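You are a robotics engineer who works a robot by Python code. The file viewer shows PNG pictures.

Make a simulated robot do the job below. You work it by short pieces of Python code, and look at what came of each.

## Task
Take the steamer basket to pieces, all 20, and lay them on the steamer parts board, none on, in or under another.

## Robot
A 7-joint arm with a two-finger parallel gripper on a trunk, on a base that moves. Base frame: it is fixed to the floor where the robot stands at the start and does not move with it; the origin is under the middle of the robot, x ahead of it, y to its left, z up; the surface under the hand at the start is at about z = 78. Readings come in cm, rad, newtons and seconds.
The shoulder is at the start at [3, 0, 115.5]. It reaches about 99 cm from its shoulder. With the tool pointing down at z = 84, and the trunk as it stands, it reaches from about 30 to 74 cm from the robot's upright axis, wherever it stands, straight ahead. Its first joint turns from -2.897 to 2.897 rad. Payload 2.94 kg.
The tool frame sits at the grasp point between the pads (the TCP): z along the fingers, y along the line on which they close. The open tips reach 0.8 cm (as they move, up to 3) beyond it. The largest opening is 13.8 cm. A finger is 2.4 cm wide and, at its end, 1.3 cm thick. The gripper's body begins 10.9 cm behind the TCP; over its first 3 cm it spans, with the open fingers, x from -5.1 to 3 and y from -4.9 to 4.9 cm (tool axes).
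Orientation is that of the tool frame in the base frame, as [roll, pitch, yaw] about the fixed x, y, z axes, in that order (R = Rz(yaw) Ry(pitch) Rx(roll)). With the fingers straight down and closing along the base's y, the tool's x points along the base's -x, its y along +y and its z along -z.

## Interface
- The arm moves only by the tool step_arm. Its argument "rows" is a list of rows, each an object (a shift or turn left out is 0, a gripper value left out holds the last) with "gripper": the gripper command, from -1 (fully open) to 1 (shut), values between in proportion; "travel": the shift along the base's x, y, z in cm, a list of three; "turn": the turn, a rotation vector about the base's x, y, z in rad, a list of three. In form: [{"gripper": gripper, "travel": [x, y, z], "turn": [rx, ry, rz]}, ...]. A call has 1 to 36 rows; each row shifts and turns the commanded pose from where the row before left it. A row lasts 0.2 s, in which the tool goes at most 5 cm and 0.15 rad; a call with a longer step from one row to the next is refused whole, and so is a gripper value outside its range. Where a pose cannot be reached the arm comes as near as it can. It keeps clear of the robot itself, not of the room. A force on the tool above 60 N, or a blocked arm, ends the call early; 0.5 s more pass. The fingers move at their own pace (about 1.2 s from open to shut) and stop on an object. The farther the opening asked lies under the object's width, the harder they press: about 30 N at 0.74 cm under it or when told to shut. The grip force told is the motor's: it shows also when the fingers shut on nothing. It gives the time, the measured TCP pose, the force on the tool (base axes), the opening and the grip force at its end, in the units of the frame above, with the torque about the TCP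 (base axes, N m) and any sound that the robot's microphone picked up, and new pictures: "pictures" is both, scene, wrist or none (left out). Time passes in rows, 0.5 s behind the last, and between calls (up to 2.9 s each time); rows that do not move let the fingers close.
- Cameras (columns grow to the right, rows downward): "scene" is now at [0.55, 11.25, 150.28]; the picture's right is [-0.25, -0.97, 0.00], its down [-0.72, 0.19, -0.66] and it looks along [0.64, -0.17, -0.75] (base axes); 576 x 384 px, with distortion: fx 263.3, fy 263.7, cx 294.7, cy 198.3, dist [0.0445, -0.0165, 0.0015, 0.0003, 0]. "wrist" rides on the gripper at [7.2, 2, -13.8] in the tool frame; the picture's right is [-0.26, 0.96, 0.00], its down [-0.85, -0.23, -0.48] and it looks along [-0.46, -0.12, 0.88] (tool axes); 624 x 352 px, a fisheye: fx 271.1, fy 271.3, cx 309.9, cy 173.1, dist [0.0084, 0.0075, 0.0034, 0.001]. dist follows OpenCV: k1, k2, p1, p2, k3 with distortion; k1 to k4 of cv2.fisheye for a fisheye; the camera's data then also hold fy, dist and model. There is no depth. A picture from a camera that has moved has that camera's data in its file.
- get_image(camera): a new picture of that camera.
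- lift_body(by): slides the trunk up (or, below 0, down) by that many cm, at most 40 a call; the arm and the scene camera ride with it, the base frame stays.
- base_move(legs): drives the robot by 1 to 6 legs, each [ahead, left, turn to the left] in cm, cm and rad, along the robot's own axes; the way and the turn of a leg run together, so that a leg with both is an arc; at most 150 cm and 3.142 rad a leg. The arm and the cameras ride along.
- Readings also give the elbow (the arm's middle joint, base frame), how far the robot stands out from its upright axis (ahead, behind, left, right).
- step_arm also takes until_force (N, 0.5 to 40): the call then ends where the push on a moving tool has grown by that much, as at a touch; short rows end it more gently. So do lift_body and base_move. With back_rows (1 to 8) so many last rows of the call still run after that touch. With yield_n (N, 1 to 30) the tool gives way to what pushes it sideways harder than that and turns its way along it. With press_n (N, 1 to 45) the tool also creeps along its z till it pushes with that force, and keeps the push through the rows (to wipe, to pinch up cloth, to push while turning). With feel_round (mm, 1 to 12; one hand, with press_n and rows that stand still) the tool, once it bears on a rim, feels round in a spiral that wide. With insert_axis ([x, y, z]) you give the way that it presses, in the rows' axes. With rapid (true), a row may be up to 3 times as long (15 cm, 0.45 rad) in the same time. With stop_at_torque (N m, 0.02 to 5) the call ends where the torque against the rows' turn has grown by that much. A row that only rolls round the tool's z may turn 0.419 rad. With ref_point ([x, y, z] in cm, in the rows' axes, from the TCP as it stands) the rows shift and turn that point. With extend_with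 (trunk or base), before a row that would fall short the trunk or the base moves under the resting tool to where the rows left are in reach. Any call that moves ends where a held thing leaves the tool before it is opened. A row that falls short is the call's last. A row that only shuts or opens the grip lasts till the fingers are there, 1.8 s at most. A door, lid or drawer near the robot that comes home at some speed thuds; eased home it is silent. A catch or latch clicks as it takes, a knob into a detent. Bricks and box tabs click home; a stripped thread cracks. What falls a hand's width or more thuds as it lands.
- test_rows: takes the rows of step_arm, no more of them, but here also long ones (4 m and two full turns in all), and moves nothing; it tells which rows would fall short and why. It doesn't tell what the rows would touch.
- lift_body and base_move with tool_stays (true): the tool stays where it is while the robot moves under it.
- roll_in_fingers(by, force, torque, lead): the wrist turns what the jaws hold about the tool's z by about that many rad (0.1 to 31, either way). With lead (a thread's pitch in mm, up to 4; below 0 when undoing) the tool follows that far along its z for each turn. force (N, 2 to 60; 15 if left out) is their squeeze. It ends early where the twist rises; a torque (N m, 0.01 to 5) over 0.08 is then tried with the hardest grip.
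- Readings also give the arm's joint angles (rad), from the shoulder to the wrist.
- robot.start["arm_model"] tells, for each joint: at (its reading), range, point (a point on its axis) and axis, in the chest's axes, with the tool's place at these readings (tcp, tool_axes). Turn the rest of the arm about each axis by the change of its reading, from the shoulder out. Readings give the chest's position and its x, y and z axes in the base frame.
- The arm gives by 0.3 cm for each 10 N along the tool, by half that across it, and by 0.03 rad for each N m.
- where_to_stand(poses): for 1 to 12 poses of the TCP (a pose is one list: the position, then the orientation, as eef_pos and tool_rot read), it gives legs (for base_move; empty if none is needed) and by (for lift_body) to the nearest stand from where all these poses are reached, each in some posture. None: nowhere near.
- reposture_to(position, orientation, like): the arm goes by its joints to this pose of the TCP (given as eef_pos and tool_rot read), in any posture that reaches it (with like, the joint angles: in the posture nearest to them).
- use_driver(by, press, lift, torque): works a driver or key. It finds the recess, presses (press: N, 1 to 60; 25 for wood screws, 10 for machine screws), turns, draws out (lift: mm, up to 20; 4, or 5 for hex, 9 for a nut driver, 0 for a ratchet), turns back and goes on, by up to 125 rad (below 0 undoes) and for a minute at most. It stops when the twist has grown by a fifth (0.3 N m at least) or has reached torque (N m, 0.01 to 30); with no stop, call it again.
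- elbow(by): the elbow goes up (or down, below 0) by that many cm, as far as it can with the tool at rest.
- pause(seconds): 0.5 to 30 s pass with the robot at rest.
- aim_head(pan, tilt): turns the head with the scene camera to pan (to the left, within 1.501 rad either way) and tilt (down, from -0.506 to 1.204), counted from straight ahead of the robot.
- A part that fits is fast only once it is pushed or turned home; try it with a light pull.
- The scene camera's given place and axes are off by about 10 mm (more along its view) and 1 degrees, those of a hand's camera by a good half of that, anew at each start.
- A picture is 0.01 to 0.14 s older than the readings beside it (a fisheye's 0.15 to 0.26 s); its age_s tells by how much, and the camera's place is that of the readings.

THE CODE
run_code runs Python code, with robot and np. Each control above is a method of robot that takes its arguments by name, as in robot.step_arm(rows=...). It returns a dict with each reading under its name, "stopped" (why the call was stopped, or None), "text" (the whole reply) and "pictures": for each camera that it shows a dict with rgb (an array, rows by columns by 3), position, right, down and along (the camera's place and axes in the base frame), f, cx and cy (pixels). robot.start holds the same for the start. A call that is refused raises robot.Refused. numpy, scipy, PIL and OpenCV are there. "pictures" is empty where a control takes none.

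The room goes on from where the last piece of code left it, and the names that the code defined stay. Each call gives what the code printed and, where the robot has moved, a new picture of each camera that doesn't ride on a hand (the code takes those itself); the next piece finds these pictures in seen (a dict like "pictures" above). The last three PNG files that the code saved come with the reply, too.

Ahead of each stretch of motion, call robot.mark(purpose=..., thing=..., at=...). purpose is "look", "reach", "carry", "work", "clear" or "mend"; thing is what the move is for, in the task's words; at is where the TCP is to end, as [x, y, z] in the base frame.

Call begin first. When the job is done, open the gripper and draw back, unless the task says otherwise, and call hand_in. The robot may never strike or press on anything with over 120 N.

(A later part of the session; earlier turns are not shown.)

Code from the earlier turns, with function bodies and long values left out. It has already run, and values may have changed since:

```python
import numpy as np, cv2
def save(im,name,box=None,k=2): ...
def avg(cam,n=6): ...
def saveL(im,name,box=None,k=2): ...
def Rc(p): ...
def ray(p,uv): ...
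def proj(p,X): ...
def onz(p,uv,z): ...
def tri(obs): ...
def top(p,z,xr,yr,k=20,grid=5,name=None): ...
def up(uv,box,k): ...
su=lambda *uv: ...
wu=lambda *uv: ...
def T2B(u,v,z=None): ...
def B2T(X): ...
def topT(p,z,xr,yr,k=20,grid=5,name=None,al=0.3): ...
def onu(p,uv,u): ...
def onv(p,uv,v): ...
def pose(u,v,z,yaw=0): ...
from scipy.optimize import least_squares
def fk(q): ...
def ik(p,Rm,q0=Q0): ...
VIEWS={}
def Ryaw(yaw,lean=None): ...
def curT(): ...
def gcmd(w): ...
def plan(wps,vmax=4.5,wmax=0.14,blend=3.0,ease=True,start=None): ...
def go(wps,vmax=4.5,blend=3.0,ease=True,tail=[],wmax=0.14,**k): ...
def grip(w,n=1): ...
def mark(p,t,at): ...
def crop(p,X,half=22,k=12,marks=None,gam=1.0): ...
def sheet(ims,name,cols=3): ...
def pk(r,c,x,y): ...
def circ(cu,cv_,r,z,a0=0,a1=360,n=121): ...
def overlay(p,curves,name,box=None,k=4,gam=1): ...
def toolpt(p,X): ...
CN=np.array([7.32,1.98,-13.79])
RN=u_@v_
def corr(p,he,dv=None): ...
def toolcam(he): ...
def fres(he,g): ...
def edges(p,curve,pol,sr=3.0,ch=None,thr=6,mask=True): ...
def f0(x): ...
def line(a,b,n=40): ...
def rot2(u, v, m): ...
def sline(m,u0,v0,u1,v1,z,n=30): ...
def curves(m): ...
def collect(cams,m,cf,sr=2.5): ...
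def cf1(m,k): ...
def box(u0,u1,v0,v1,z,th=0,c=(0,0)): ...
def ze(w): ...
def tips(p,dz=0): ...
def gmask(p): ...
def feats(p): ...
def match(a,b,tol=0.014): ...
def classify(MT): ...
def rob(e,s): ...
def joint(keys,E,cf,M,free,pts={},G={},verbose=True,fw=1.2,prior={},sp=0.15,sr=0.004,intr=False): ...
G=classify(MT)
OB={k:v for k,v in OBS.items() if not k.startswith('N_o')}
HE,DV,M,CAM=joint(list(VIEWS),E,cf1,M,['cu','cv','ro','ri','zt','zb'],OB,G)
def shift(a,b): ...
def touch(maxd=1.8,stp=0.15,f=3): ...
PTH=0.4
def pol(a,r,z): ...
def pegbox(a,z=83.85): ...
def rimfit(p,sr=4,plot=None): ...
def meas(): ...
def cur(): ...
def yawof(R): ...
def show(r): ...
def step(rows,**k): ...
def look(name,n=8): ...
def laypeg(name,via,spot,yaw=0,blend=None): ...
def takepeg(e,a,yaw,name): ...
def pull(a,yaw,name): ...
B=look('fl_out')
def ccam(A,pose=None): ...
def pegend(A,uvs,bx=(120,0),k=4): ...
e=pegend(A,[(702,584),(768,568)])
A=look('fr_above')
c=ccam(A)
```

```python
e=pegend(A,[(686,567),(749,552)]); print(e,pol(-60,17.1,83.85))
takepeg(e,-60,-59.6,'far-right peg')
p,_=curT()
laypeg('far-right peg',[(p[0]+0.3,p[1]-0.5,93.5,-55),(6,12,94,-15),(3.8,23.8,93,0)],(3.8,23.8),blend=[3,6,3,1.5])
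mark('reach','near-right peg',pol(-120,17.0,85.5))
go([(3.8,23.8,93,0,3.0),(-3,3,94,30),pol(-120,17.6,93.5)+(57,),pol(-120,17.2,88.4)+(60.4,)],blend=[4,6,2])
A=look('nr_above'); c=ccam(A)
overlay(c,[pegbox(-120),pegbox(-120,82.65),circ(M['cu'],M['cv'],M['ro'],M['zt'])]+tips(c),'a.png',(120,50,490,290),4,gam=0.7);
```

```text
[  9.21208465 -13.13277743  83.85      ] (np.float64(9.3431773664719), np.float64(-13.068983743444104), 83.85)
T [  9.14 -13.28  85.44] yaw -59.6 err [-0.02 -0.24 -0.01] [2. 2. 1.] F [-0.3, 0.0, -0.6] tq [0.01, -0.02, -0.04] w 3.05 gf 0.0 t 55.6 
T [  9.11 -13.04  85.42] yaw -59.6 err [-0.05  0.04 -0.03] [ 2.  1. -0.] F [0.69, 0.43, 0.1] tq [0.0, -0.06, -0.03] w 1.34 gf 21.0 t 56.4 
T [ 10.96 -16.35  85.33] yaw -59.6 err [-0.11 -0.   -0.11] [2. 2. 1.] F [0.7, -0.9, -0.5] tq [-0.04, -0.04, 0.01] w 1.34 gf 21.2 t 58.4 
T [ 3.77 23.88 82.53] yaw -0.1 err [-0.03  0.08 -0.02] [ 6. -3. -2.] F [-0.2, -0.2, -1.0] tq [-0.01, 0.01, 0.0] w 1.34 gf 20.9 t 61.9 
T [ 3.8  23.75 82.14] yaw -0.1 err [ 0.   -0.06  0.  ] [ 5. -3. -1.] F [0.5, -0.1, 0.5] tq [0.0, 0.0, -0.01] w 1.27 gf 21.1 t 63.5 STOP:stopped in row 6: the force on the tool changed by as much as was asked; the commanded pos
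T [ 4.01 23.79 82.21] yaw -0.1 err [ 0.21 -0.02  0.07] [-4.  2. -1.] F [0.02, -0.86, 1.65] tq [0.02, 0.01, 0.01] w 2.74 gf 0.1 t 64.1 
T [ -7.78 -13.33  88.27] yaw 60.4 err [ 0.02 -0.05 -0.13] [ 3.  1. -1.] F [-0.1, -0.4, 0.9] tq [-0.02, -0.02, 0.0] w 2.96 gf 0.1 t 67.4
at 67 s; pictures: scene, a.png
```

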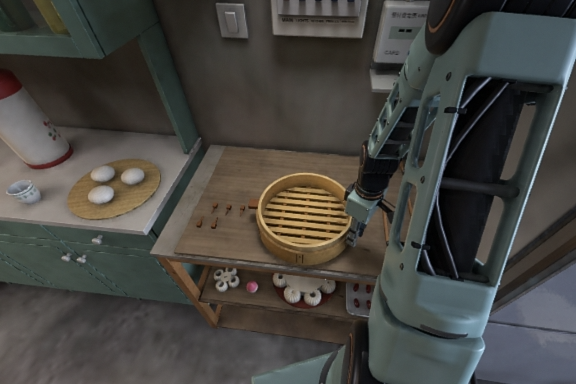

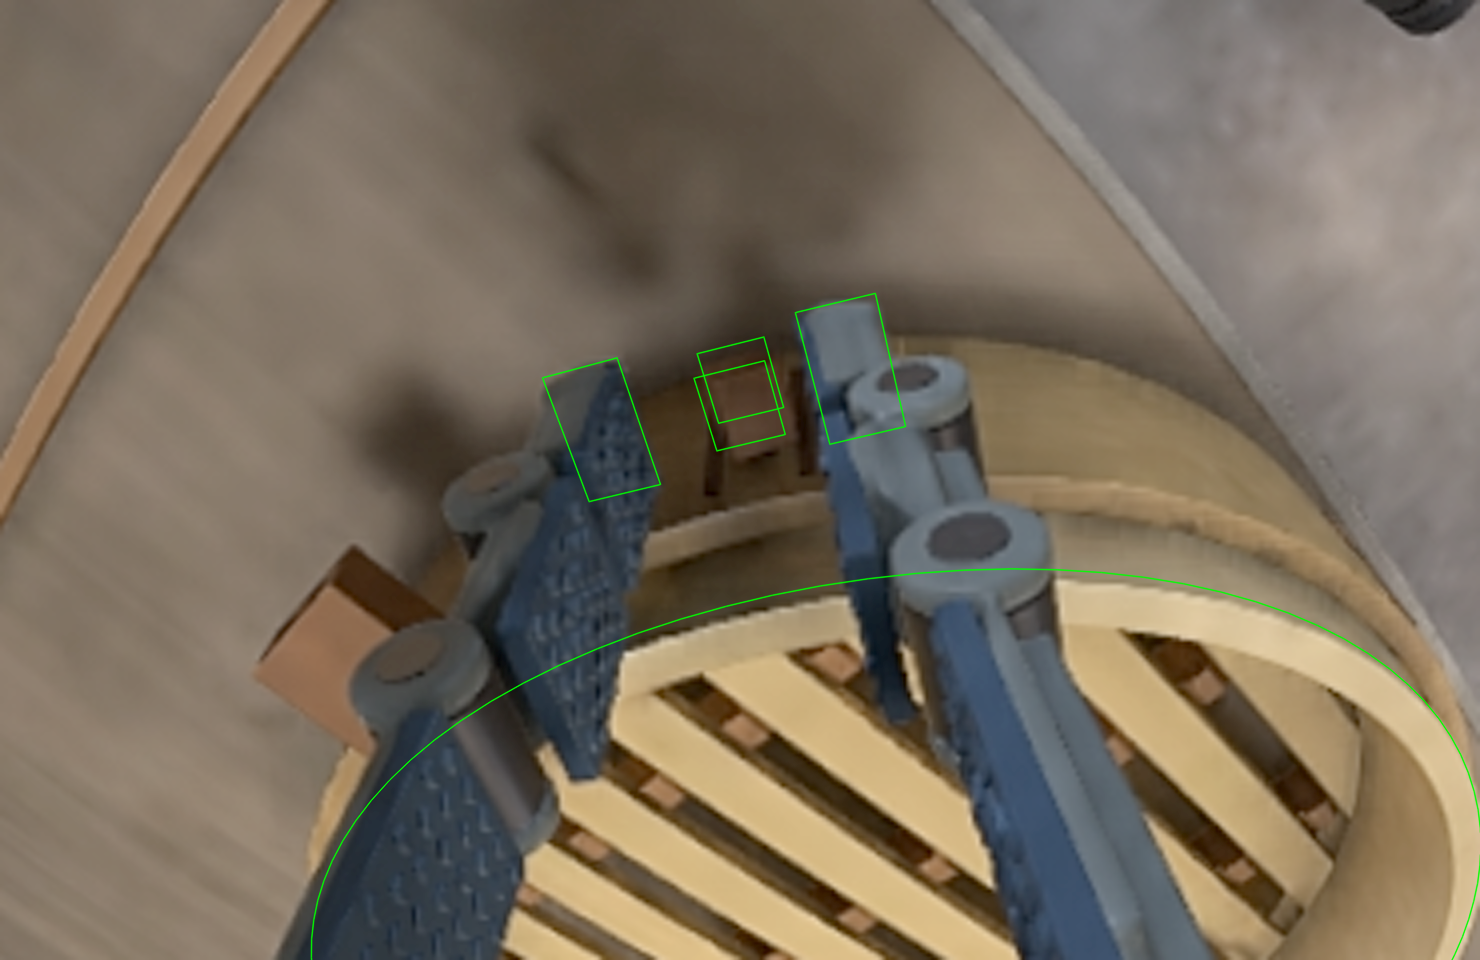

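```python
e=pegend(A,[(702,388),(772,371)],(120,50)); print(e,pol(-120,17.1,83.85))
takepeg(e,-120,60.4,'near-right peg')
p,_=curT()
laypeg('near-right peg',[(p[0]-0.3,p[1]-0.5,93.5,55),(-8,10,94,20),(-6,26.1,92,0)],(-6,26.1),blend=[3,6,4,1.5])
mark('reach','inner ring',(-13.5,1.6,88.4))
go([(-6,26.1,93,0,3.0),(-12,7,95,70),(-13.5,1.6,93.5,90)],blend=[4,4])
A=look('ring_above'); c=ccam(A)
overlay(c,[circ(M['cu'],M['cv'],M['ro'],M['zt']),circ(M['cu'],M['cv'],M['ri'],M['zt'])]+tips(c),'a.png',None,2.5,gam=0.8);
```

```text
[ -7.71707877 -12.92956746  83.85      ] (np.float64(-7.756405918590348), np.float64(-13.188363294539249), 83.85)
T [ -7.6  -12.81  85.37] yaw 60.4 err [ 0.06  0.03 -0.08] [-0.  1. -1.] F [-0.1, 0.0, -0.1] tq [0.03, -0.03, -0.01] w 2.96 gf 0.0 t 69.0 
T [ -7.71 -12.8   85.29] yaw 60.4 err [-0.05  0.04 -0.15] [-0.  1. -1.] F [-0.38, 0.18, -0.08] tq [-0.01, 0.0, -0.02] w 1.27 gf 25.6 t 69.8 
T [ -9.56 -16.08  85.3 ] yaw 60.4 err [-0.02  0.05 -0.12] [ 2. -1. -1.] F [0.3, 0.0, -0.9] tq [0.02, -0.02, 0.0] w 1.27 gf 25.7 t 71.8 
T [-5.94 26.11 82.32] yaw -0.1 err [ 0.06  0.01 -0.23] [-0.  0. -2.] F [0.4, -0.2, 1.0] tq [-0.01, -0.03, 0.0] w 1.27 gf 25.3 t 75.2 
T [-6.   26.04 82.09] yaw -0.1 err [-0.01 -0.06  0.  ] [-1.  2. -1.] F [-0.5, -0.3, 0.7] tq [0.03, 0.0, 0.01] w 1.27 gf 25.2 t 76.8 STOP:stopped in row 6: the force on the tool changed by as much as was asked; the commanded pos
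T [-6.02 26.06 82.16] yaw -0.1 err [-0.03 -0.04  0.07] [-0.  0. -1.] F [-0.6, -0.37, 1.62] tq [-0.01, 0.01, -0.02] w 2.73 gf 0.0 t 77.3 
T [-13.56   1.55  93.4 ] yaw 90.1 err [-0.06 -0.05 -0.1 ] [-2. -1.  2.] F [0.7, -0.1, 0.2] tq [0.0, -0.03, 0.01] w 2.96 gf 0.0 t 80.8
at 81 s; pictures: scene, a.png
```

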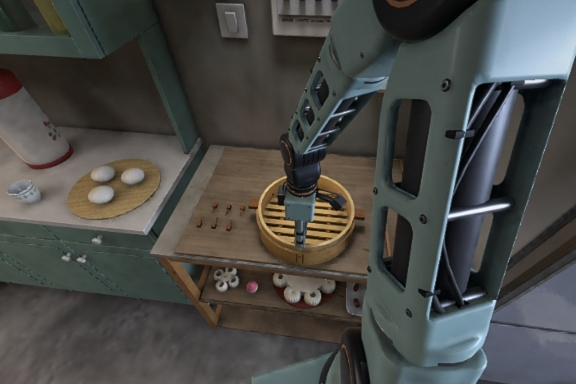

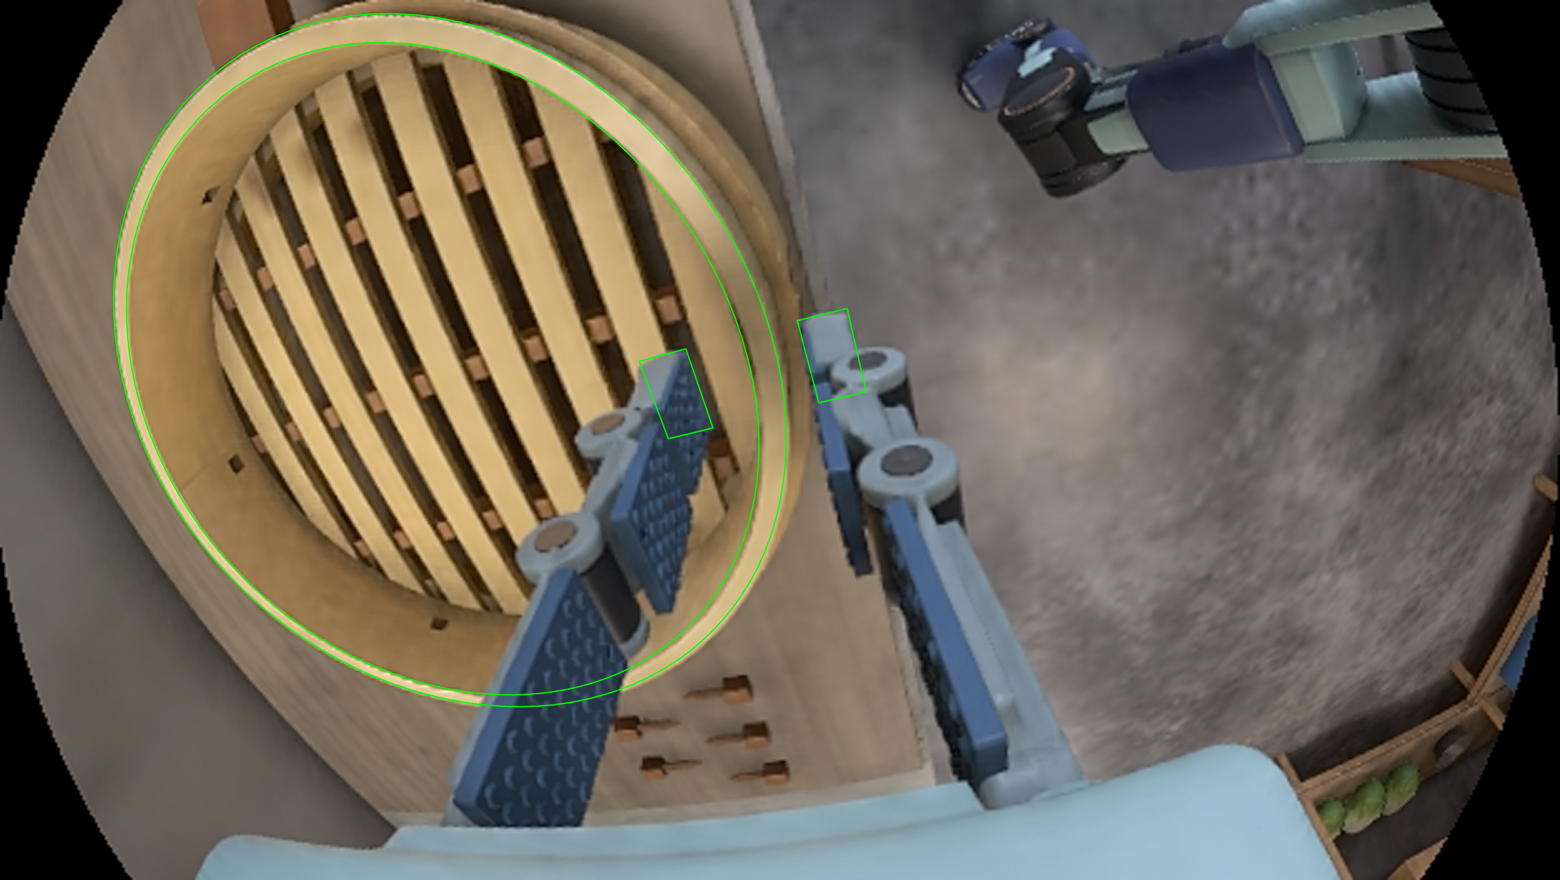

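```python
def fuse(p):
    if 'fused' in p: return
    Ps=[(p['position'],Rc(p))]+[(t+R@CN,RN@R.T) for t,R in [p['tcp']]+([p['cmd']] if 'cmd' in p else [])]
    p['rep']=(p['position'],Rc(p)); p['position']=np.mean([a for a,b in Ps],0); u_,_,v_=np.linalg.svd(np.mean([b for a,b in Ps],0)); p['right'],p['down'],p['along']=u_@v_; p['fused']=1
KEYS=['w0','w1','w2','w3','nl_above','fl_above','f_above','fr_above','nr_above','ring_above','fl_out']
for k in KEYS: fuse(VIEWS[k])
M.update(zs=82.0,sw=1.8,th=np.radians(0.4),pitch=3.0); M.update({'s%d'%i:0.0 for i in range(9)})
def hidden(X,c,m):
    """hidden by inner ring wall?"""
    T=B2T(X); o=B2T(c); t=(m['zt']-T[:,2])/(o[2]-T[:,2]); Q=T+(o-T)*t[:,None]
    return np.hypot(Q[:,0]-m['cu'],Q[:,1]-m['cv'])>m['ri']-0.4
def cf2(m,k):
    d={'ro':(circ(m['cu'],m['cv'],m['ro'],m['zt'],n=121),-1,None),'ri':(circ(m['cu'],m['cv'],m['ri'],m['zt'],n=121),1,None)}
    for i in range(9):
        uc=(i-4)*m['pitch']+m['s%d'%i]; L=[3.5,8.5,11,12.2,12.5,12.2,11,8.5,3.5][i]
        for s in (-1,1): d['s%d%+d'%(i,s)]=(sline(m,uc+s*m['sw']/2,-L,uc+s*m['sw']/2,L,m['zs'],n=int(L*1.2)+2),-s,None)
    return d
def collect2(cams,m,cf,sr,hid=hidden,thr=10):
    E=[]
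    for k,p in cams.items():
        gm=gmask(p)
        for n,(c,pol,ch) in cf(m,k).items():
            h=hid(c,p['position'],m) if n[0]=='s' else np.zeros(len(c),bool)
            e=[t for t in edges(p,c,pol,sr,ch,thr=thr) if gm[int(t[1][1]),int(t[1][0])] and not h[t[0]]]
            if len(e)>2: E.append((k,n,np.array([i for i,_,_ in e]),np.array([q for _,q,_ in e]),np.array([q for _,_,q in e])))
    return E
CAM={k:corr(VIEWS[k],HE,DV.get(k)) for k in KEYS}
sheet([overlay(CAM[k],[v[0] for v in cf2(M,k).values()],None,b,3.3) for k,b in (('ring_above',(40,0,480,260)),('fr_above',(90,0,530,260)))],'a.png',1)
```

```text
at 81 s; pictures: a.png
```

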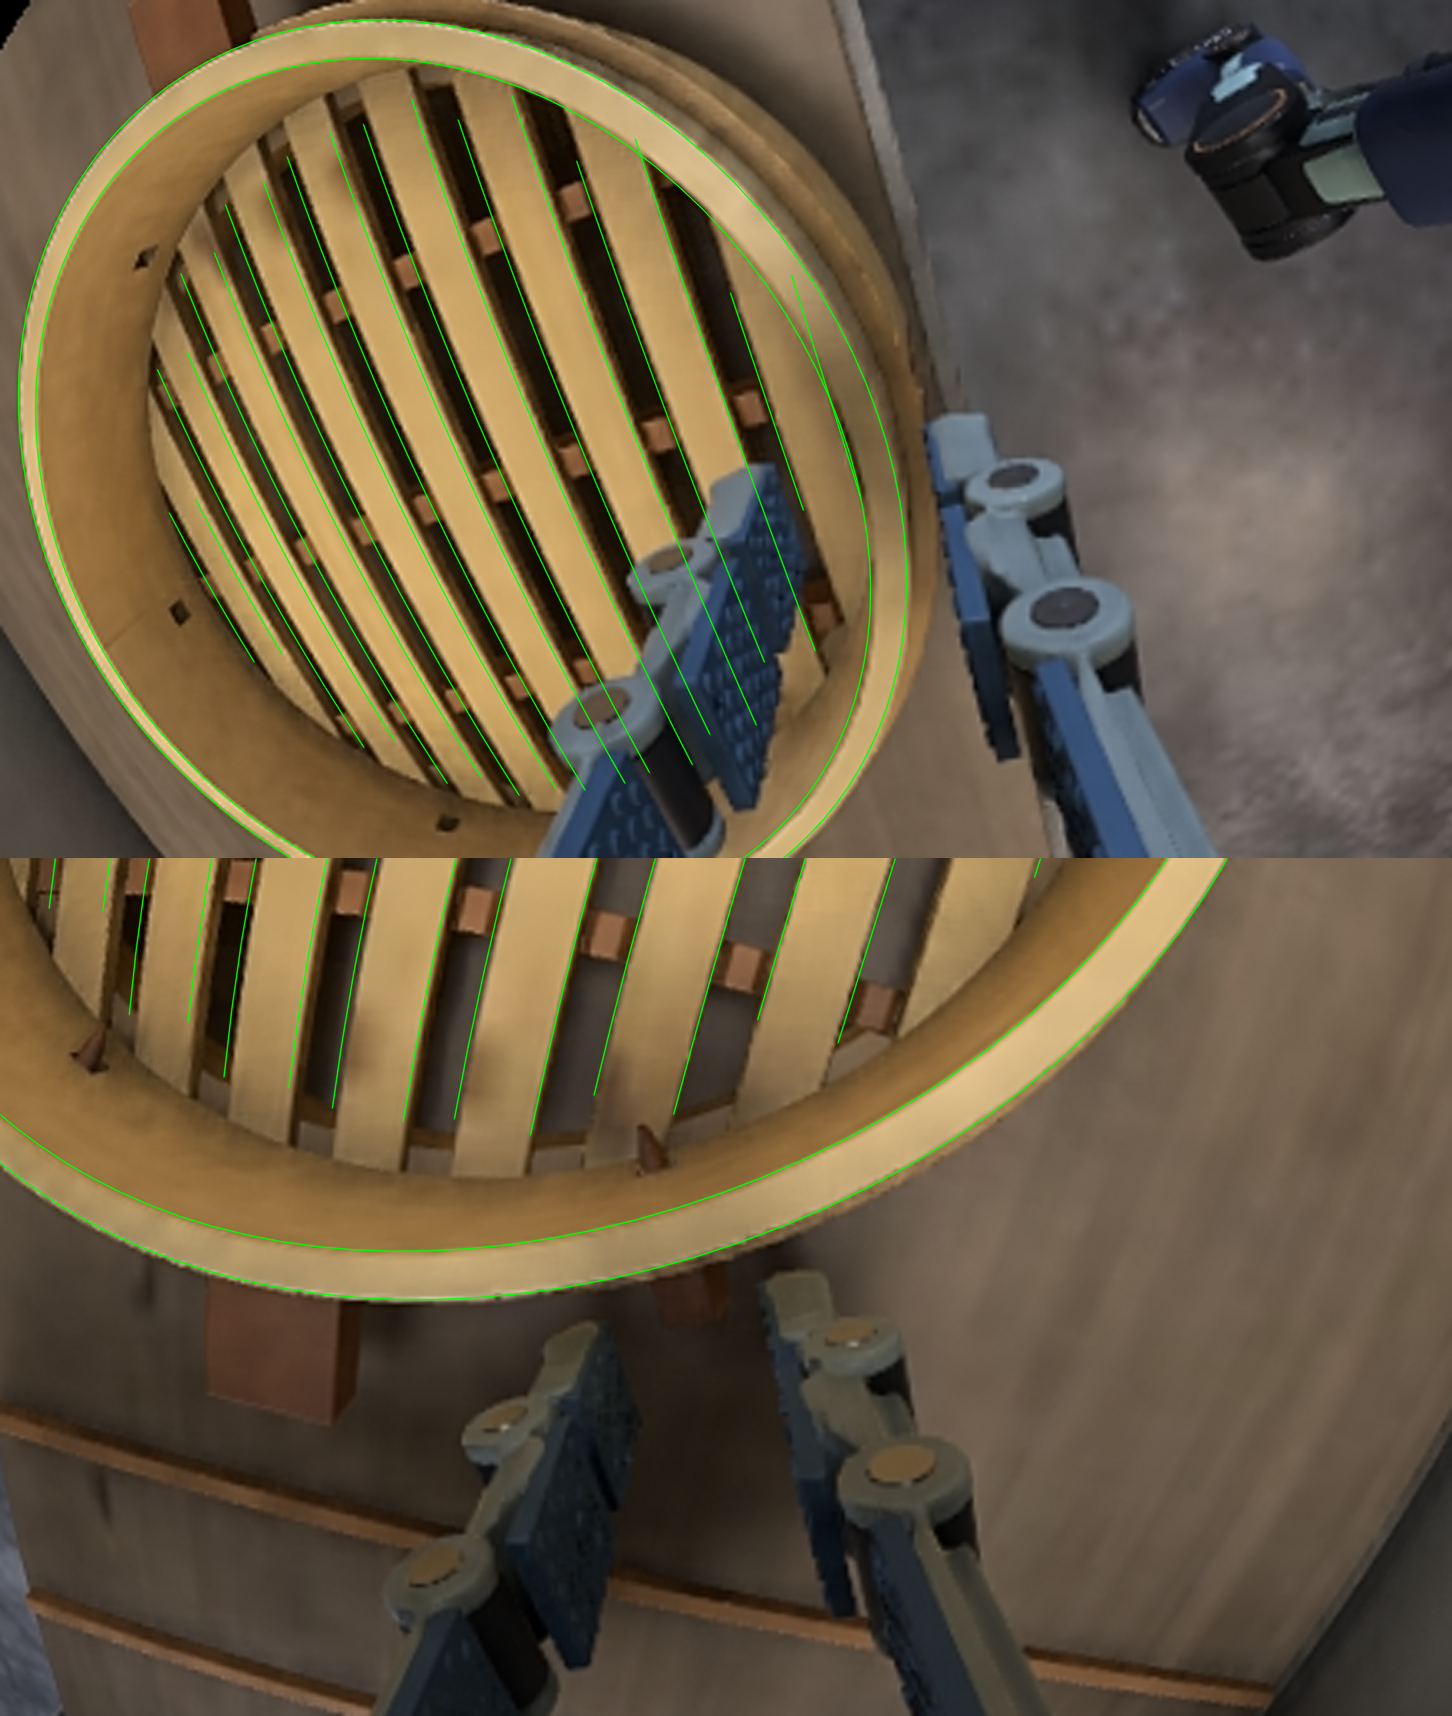

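```python
import time; t0=time.time()
M.update(zs=81.9,sw=1.75,pitch=2.96)
_c=CAM['ring_above']
print([len(edges(_c,cf2(M,0)['s2+1'][0],pol,3,thr=20)) for pol in (1,-1)])
E=collect2(CAM,M,cf2,3.0); print(len(E),sum(len(e[2]) for e in E))
free=['cu','cv','ro','ri','zt','zb','zs','sw','th','pitch','df']
HE,DV,M,CAM=joint(KEYS,E,cf2,M,free,OB,G,sp=0.08,sr=0.003,prior={'zb':(78.95,0.2),'df':(0,0.005)})
E=collect2(CAM,M,cf2,1.8)
HE,DV,M,CAM=joint(KEYS,E,cf2,M,free+['s%d'%i for i in range(9)],OB,G,sp=0.08,sr=0.003,prior={'zb':(78.95,0.2),'df':(0,0.005),**{'s%d'%i:(0,0.05) for i in range(9)}})
print(time.time()-t0)
sheet([overlay(CAM[k],[v[0] for v in cf2(M,k).values()],None,b,3.3) for k,b in (('ring_above',(40,0,480,260)),('f_above',(90,0,530,260)))],'a.png',1)
```

```text
[0, 10]
109 1616
he [ 0.4224  0.1105  0.5218  0.0059 -0.011   0.0072] sd [0.033 0.05  0.087 0.002 0.002 0.002] g [1.16 0.79 2.83 3.31] cost 668.3 2736 cam in tool [  6.88   2.3  -13.38]
{'cu': (0.634, 0.04), 'cv': (1.738, 0.037), 'ro': (14.702, 0.026), 'ri': (13.827, 0.024), 'zt': (87.597, 0.1), 'zb': (78.966, 0.121), 'zs': (81.791, 0.103), 'sw': (1.756, 0.009), 'th': (0.013, 0.002), 'pitch': (3.004, 0.006), 'df': (-0.005, 0.002)}
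{'w0': [-0.05, 0.04, -0.06, -0.7, -2.0, -0.5], 'w1': [-0.13, -0.01, 0.02, -1.4, -2.1, -0.6], 'w2': [0.14, 0.04, 0.17, 3.7, -2.2, 4.4], 'w3': [0.01, 0.03, -0.08, -1.6, 2.0, -0.7], 'nl_above': [0.08, 0.06, 0.0, 1.1, -1.4, 2.9], 'fl_above': [-0.05, -0.04, 0.11, -2.2, 1.1, 0.4], 'f_above': [-0.03, -0.01, -0.04, 0.7, -0.3, -0.5], 'fr_above': [0.02, -0.01, -0.01, 0.3, -0.9, -1.5], 'nr_above': [-0.03, -0.04, -0.04, -1.4, 1.1, -0.4], 'ring_above': [0.04, 0.0, -0.05, -0.0, 1.3, 1.3], 'fl_out': [-0.06, -0.02, -0.02, -0.5, 0.5, -1.1]}
{'N_i1': [-15.02, 0.96, 83.92], 'N_i2': [-15.08, 2.18, 84.18], 'NL_o1': [-8.61, 16.21, 83.96], 'NL_o2': [-7.64, 16.86, 83.84], 'NL_b': [-8.62, 16.15, 82.76], 'EL_1': [-1.21, 19.71, 86.62], 'EL_2': [1.96, 19.86, 86.48]}
he [ 0.4094  0.1031  0.5109  0.0061 -0.0119  0.0077] sd [0.032 0.05  0.086 0.002 0.002 0.002] g [1.16 0.79 2.83 3.31] cost 667.0 2847 cam in tool [  6.89   2.29 -13.39]
{'cu': (0.617, 0.039), 'cv': (1.761, 0.035), 'ro': (14.705, 0.025), 'ri': (13.835, 0.024), 'zt': (87.619, 0.099), 'zb': (78.974, 0.119), 'zs': (81.793, 0.102), 'sw': (1.754, 0.008), 'th': (0.013, 0.002), 'pitch': (3.007, 0.009), 'df': (-0.005, 0.002), 's0': (0.01, 0.032), 's1': (0.018, 0.025), 's2': (0.01, 0.019), 's3': (0.007, 0.016), 's4': (0.01, 0.014), 's5': (0.011, 0.015), 's6': (0.011, 0.018), 's7': (0.01, 0.023), 's8': (0.015, 0.029)}
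{'w0': [-0.05, 0.03, -0.06, -0.6, -1.8, -0.6], 'w1': [-0.13, -0.0, 0.03, -1.3, -2.0, -0.8], 'w2': [0.14, 0.04, 0.17, 3.8, -1.8, 4.2], 'w3': [0.0, 0.04, -0.1, -1.5, 2.3, -0.8], 'nl_above': [0.09, 0.05, -0.01, 1.0, -1.2, 3.4], 'fl_above': [-0.04, -0.06, 0.08, -1.5, 1.4, 1.6], 'f_above': [-0.02, -0.0, -0.04, 0.8, -0.4, -0.9], 'fr_above': [0.04, 0.01, 0.01, 0.4, -1.0, -0.8], 'nr_above': [-0.03, -0.04, -0.04, -1.4, 1.1, -0.7], 'ring_above': [0.03, 0.02, -0.04, 0.2, 1.2, 1.2], 'fl_out': [-0.07, -0.05, -0.0, -0.8, 0.3, -1.3]}
{'N_i1': [-15.04, 0.97, 83.92], 'N_i2': [-15.1, 2.19, 84.18], 'NL_o1': [-8.64, 16.24, 83.97], 'NL_o2': [-7.66, 16.89, 83.85], 'NL_b': [-8.65, 16.17, 82.77], 'EL_1': [-1.23, 19.75, 86.64], 'EL_2': [1.94, 19.9, 86.49]}
43.66544771194458
at 81 s; pictures: a.png
```

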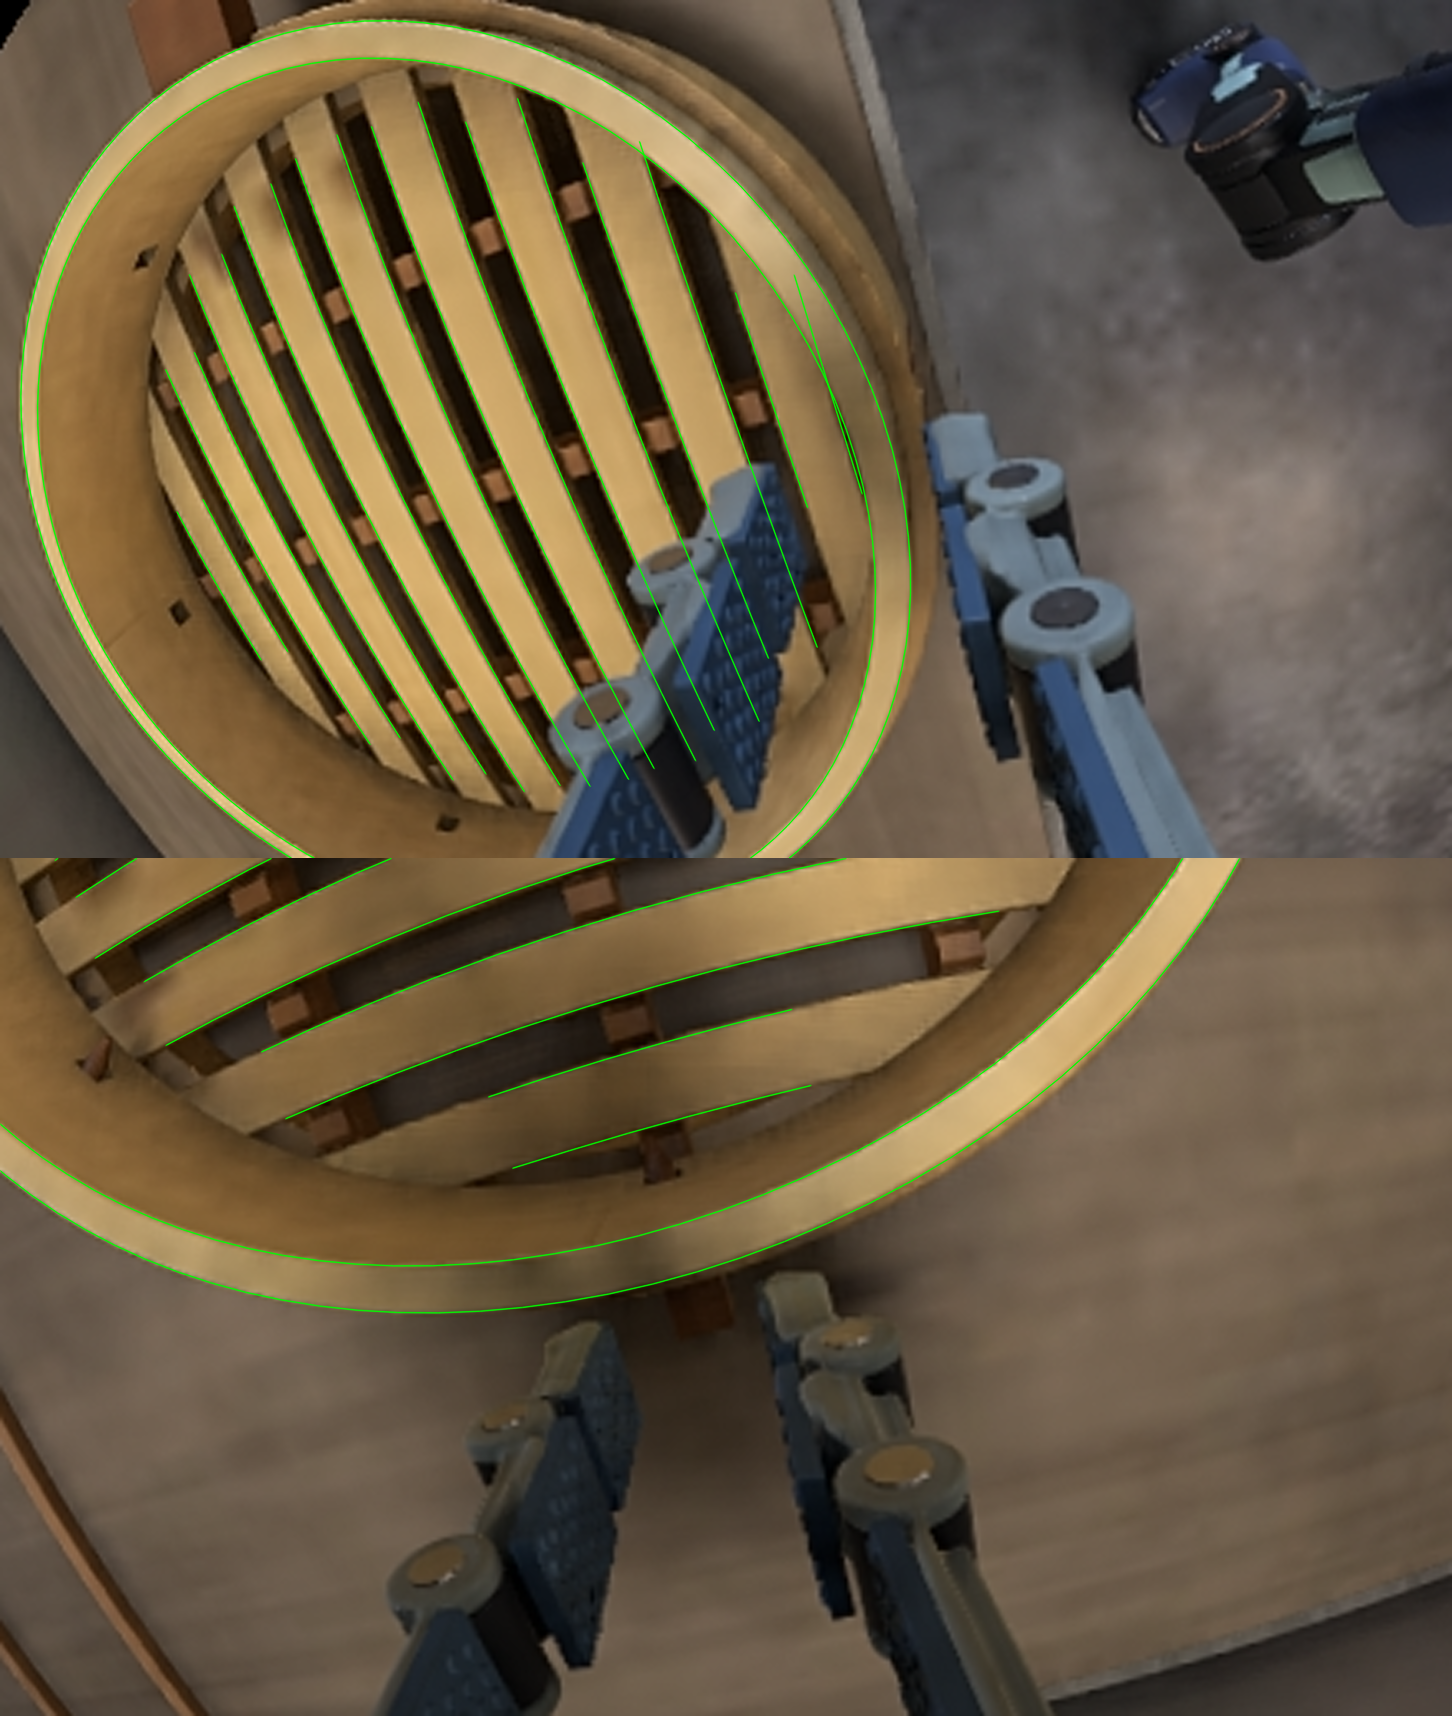

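```python
M.update(Ro=15.55,Zt=85.5)
cams={k:CAM[k] for k in ('w2','w3','nl_above','nr_above','fl_out','ring_above')}
def arc(k): return {'w2':(130,230),'w3':(130,230),'nl_above':(100,180),'nr_above':(190,290),'fl_out':(35,80),'ring_above':(180,250)}[k]
ims=[overlay(c,[circ(M['cu'],M['cv'],M['Ro'],M['Zt'],*arc(k)),circ(M['cu'],M['cv'],M['Ro'],M['zb'],*arc(k))],None,(200,20,440,220),2.4,gam=0.8) for k,c in cams.items()]
sheet(ims,'a.png',3)
topT(CAM['w1'],79,(-20,42),(-50,52),14,grid=2,name='b.png',al=0.2);
```

```text
at 81 s; pictures: a.png, b.png
```

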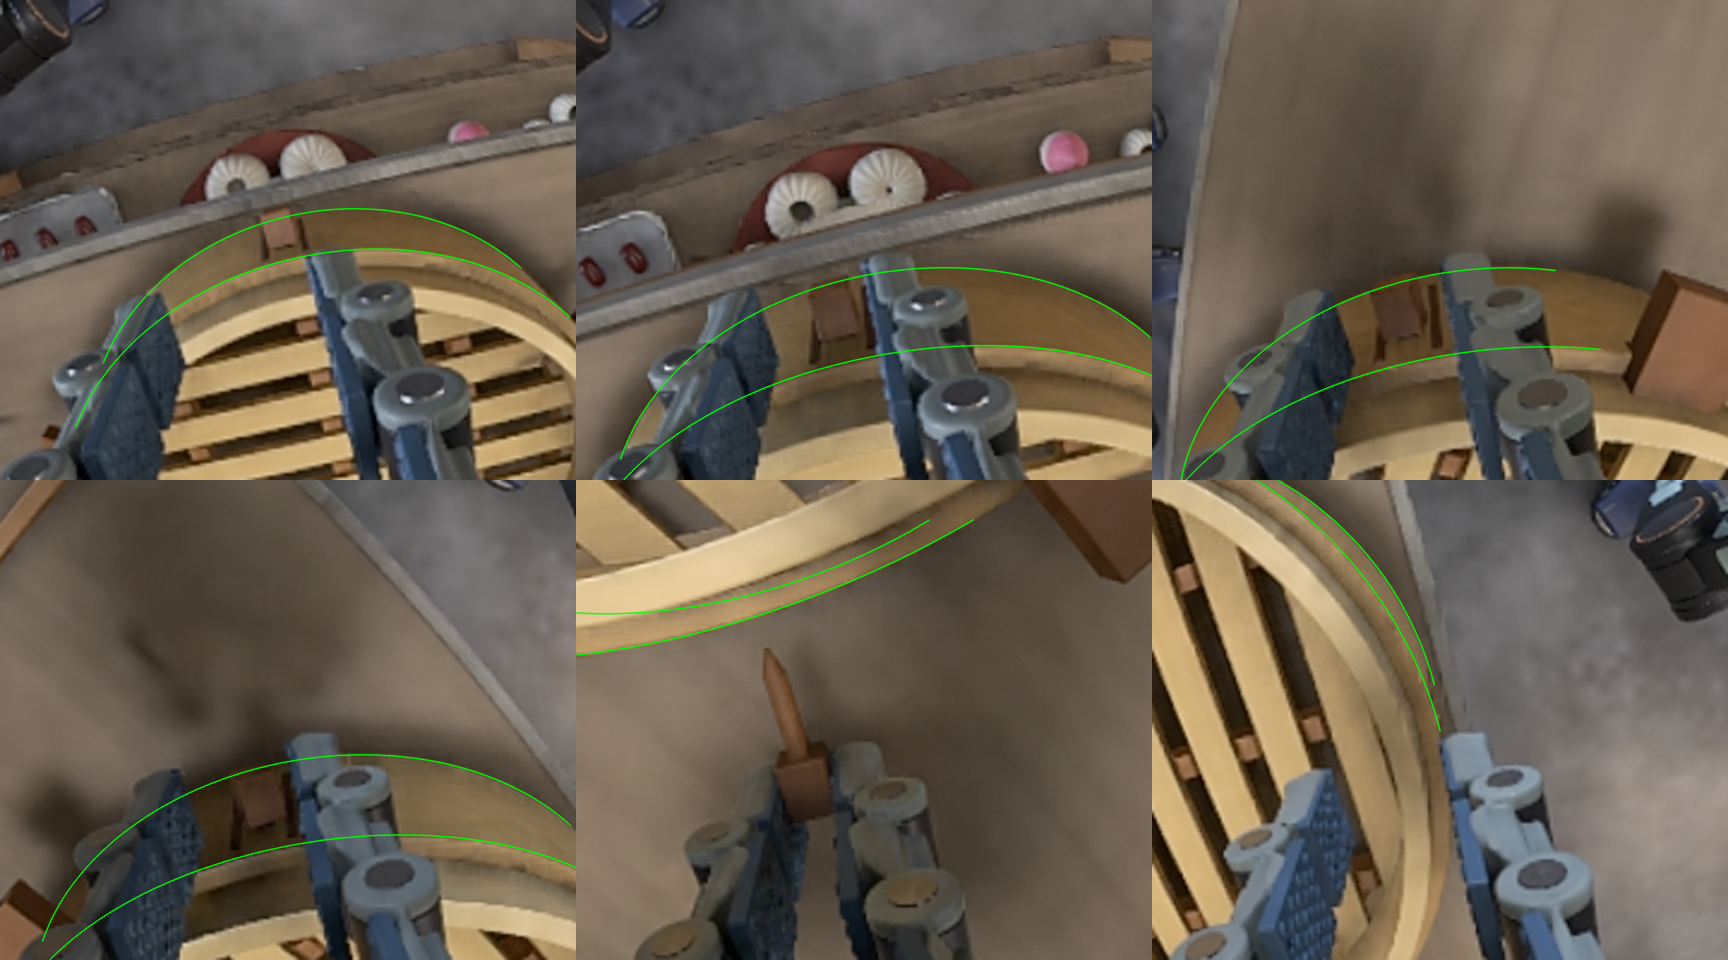

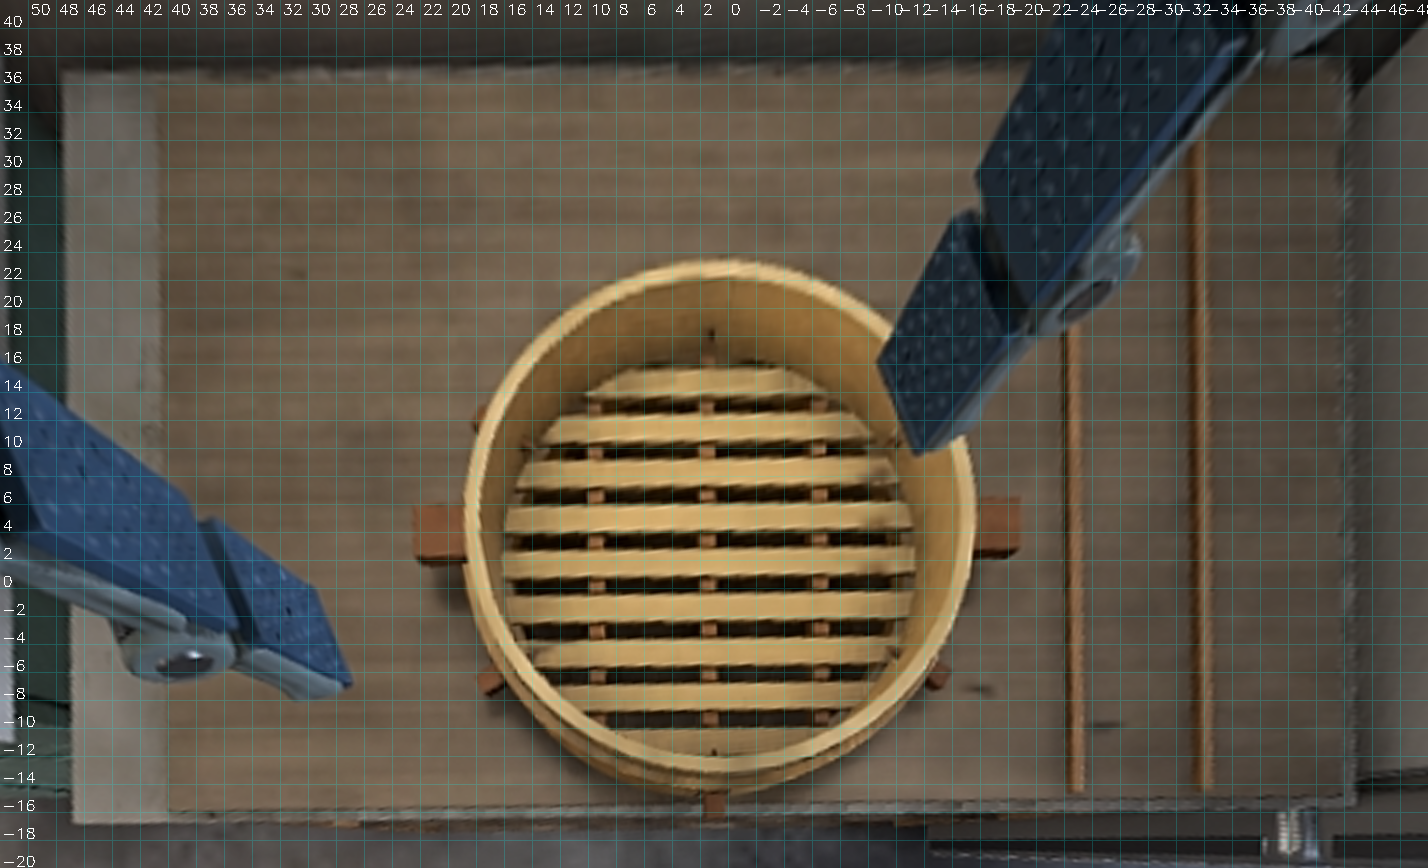

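```python
def ccam(A,pose=None):
    if pose is None:
        t,R=A['cmd']; t2,R2=A['tcp']; pr,Rr=A.get('rep',(A['position'],Rc(A))); R3=(RN.T@Rr).T; t3=pr-R3@CN
        t=0.5*t+0.25*(t2+t3); u_,_,v_=np.linalg.svd(0.5*R+0.25*(R2+R3)); R=u_@v_
    else: t,R=pose
    c=toolcam(HE); q=dict(A); q['position']=t+R@c['position']; q['right'],q['down'],q['along']=Rc(c)@R.T
    q['f']=A['f']*(1+M['df']); q['fy']=A['fy']*(1+M['df'])
    q.pop('R_raw',None); q.pop('p_raw',None); q['tcp']=(t,R); return q
mark('reach','inner ring',(-13.65,1.58,88.8))
r=go([(-13.65,1.58,88.8,90.7)],vmax=2.0,until_force=6)
assert not r['stopped']
r=grip(0.0,2); F0=np.array(r['mean force'])
A=look('ring_grip')
mark('carry','inner ring',(7.4,25.0,86.0))
r=go([(-13.65,1.58,90.3,90.7)],vmax=0.4,ease=False,until_force=10,tail=[{},{}])
B=look('ring_l1')
sheet([overlay(A,[],None,None,2.3,gam=0.8),overlay(B,[],None,None,2.3,gam=0.8)],'a.png',1)
```

```text
T [-13.79   1.62  88.74] yaw 90.5 err [-0.14  0.04 -0.06] [-4.  1. -3.] F [-0.2, 0.4, 0.2] tq [-0.01, 0.02, -0.01] w 2.96 gf 0.0 t 83.0 
T [-13.79   1.63  88.73] yaw 90.6 err [-0.11  0.05 -0.06] [-4. -1. -1.] F [0.37, 0.37, 0.02] tq [0.03, -0.04, 0.04] w 0.92 gf 29.9 t 83.9 
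T [-13.72   1.55  90.11] yaw 90.6 err [-0.07 -0.03 -0.19] [ 2.  4. -1.] F [0.55, -0.3, -3.04] tq [0.12, 0.36, 0.01] w 0.95 gf 29.2 t 85.3
at 85 s; pictures: scene, a.png
```

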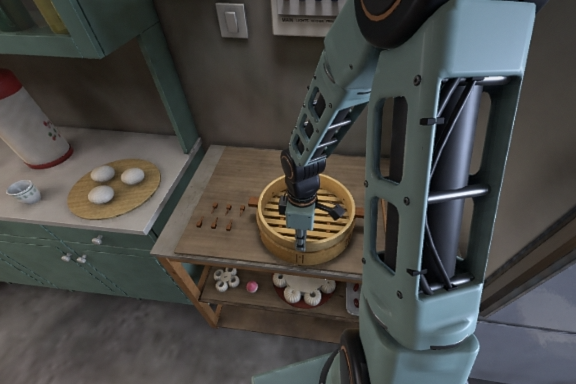

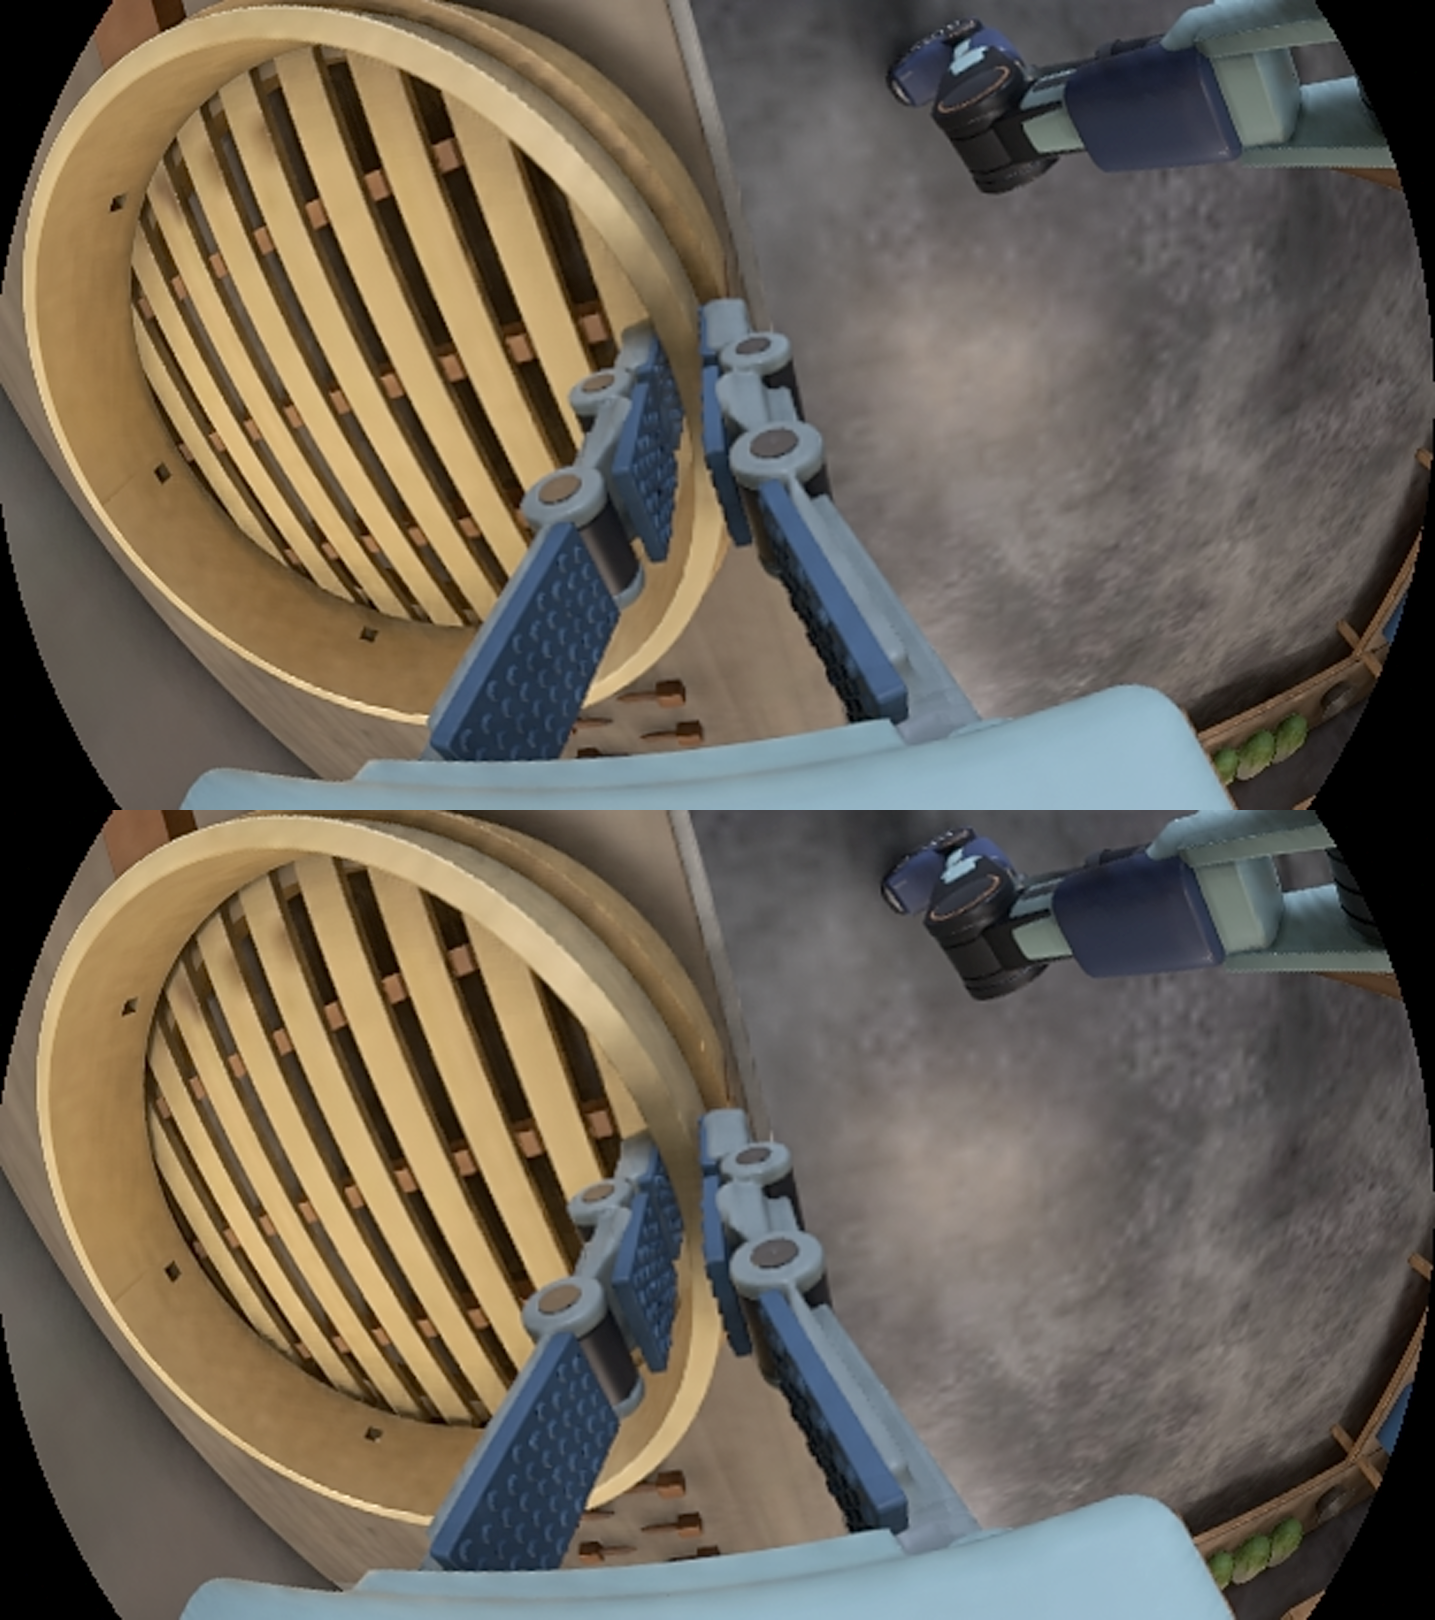

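```python
def ringcurve(x,r,n=181):
    a=np.linspace(0,2*np.pi,n); return T2B(x[0]+r*np.cos(a),x[1]+r*np.sin(a),0.0)+np.c_[np.zeros((n,2)),x[2]+r*np.cos(a)*x[3]+r*np.sin(a)*x[4]]
def ringfit(A,x0,srs=(6,3,2),name=None):
    c=ccam(A); gm=gmask(A); x=np.array(x0,float)
    for s in srs:
        ee=[]
        for r_,pl in ((M['ro'],-1),(M['ri'],1)):
            e=[t for t in edges(c,ringcurve(x,r_),pl,s,thr=12) if gm[int(t[1][1]),int(t[1][0])]]
            if len(e): ee.append((r_,np.array([t[0] for t in e]),np.array([t[1] for t in e]),np.array([t[2] for t in e])))
        f=least_squares(lambda x:np.concatenate([((proj(c,ringcurve(x,r_)[i])-q)*n).sum(1) for r_,i,q,n in ee]),x,loss='cauchy',f_scale=0.4); x=f.x
    print('ring',x[:3].round(2),'slope deg',np.degrees(x[3:]).round(2),len(f.fun),np.median(np.abs(f.fun)).round(2))
    if name: overlay(c,[ringcurve(x,M['ro']),ringcurve(x,M['ri'])],name,None,2.4,gam=0.8)
    return x
ringfit(A,[0.62,1.76,87.6,0,0]); XR=ringfit(B,[0.62,1.76,88.6,-0.03,0],name='a.png')
```

```text
ring [ 0.59  1.86 87.74] slope deg [0.21 0.07] 144 0.12
ring [ 0.66  1.79 88.64] slope deg [-1.89  0.15] 159 0.12
at 85 s; pictures: a.png
```

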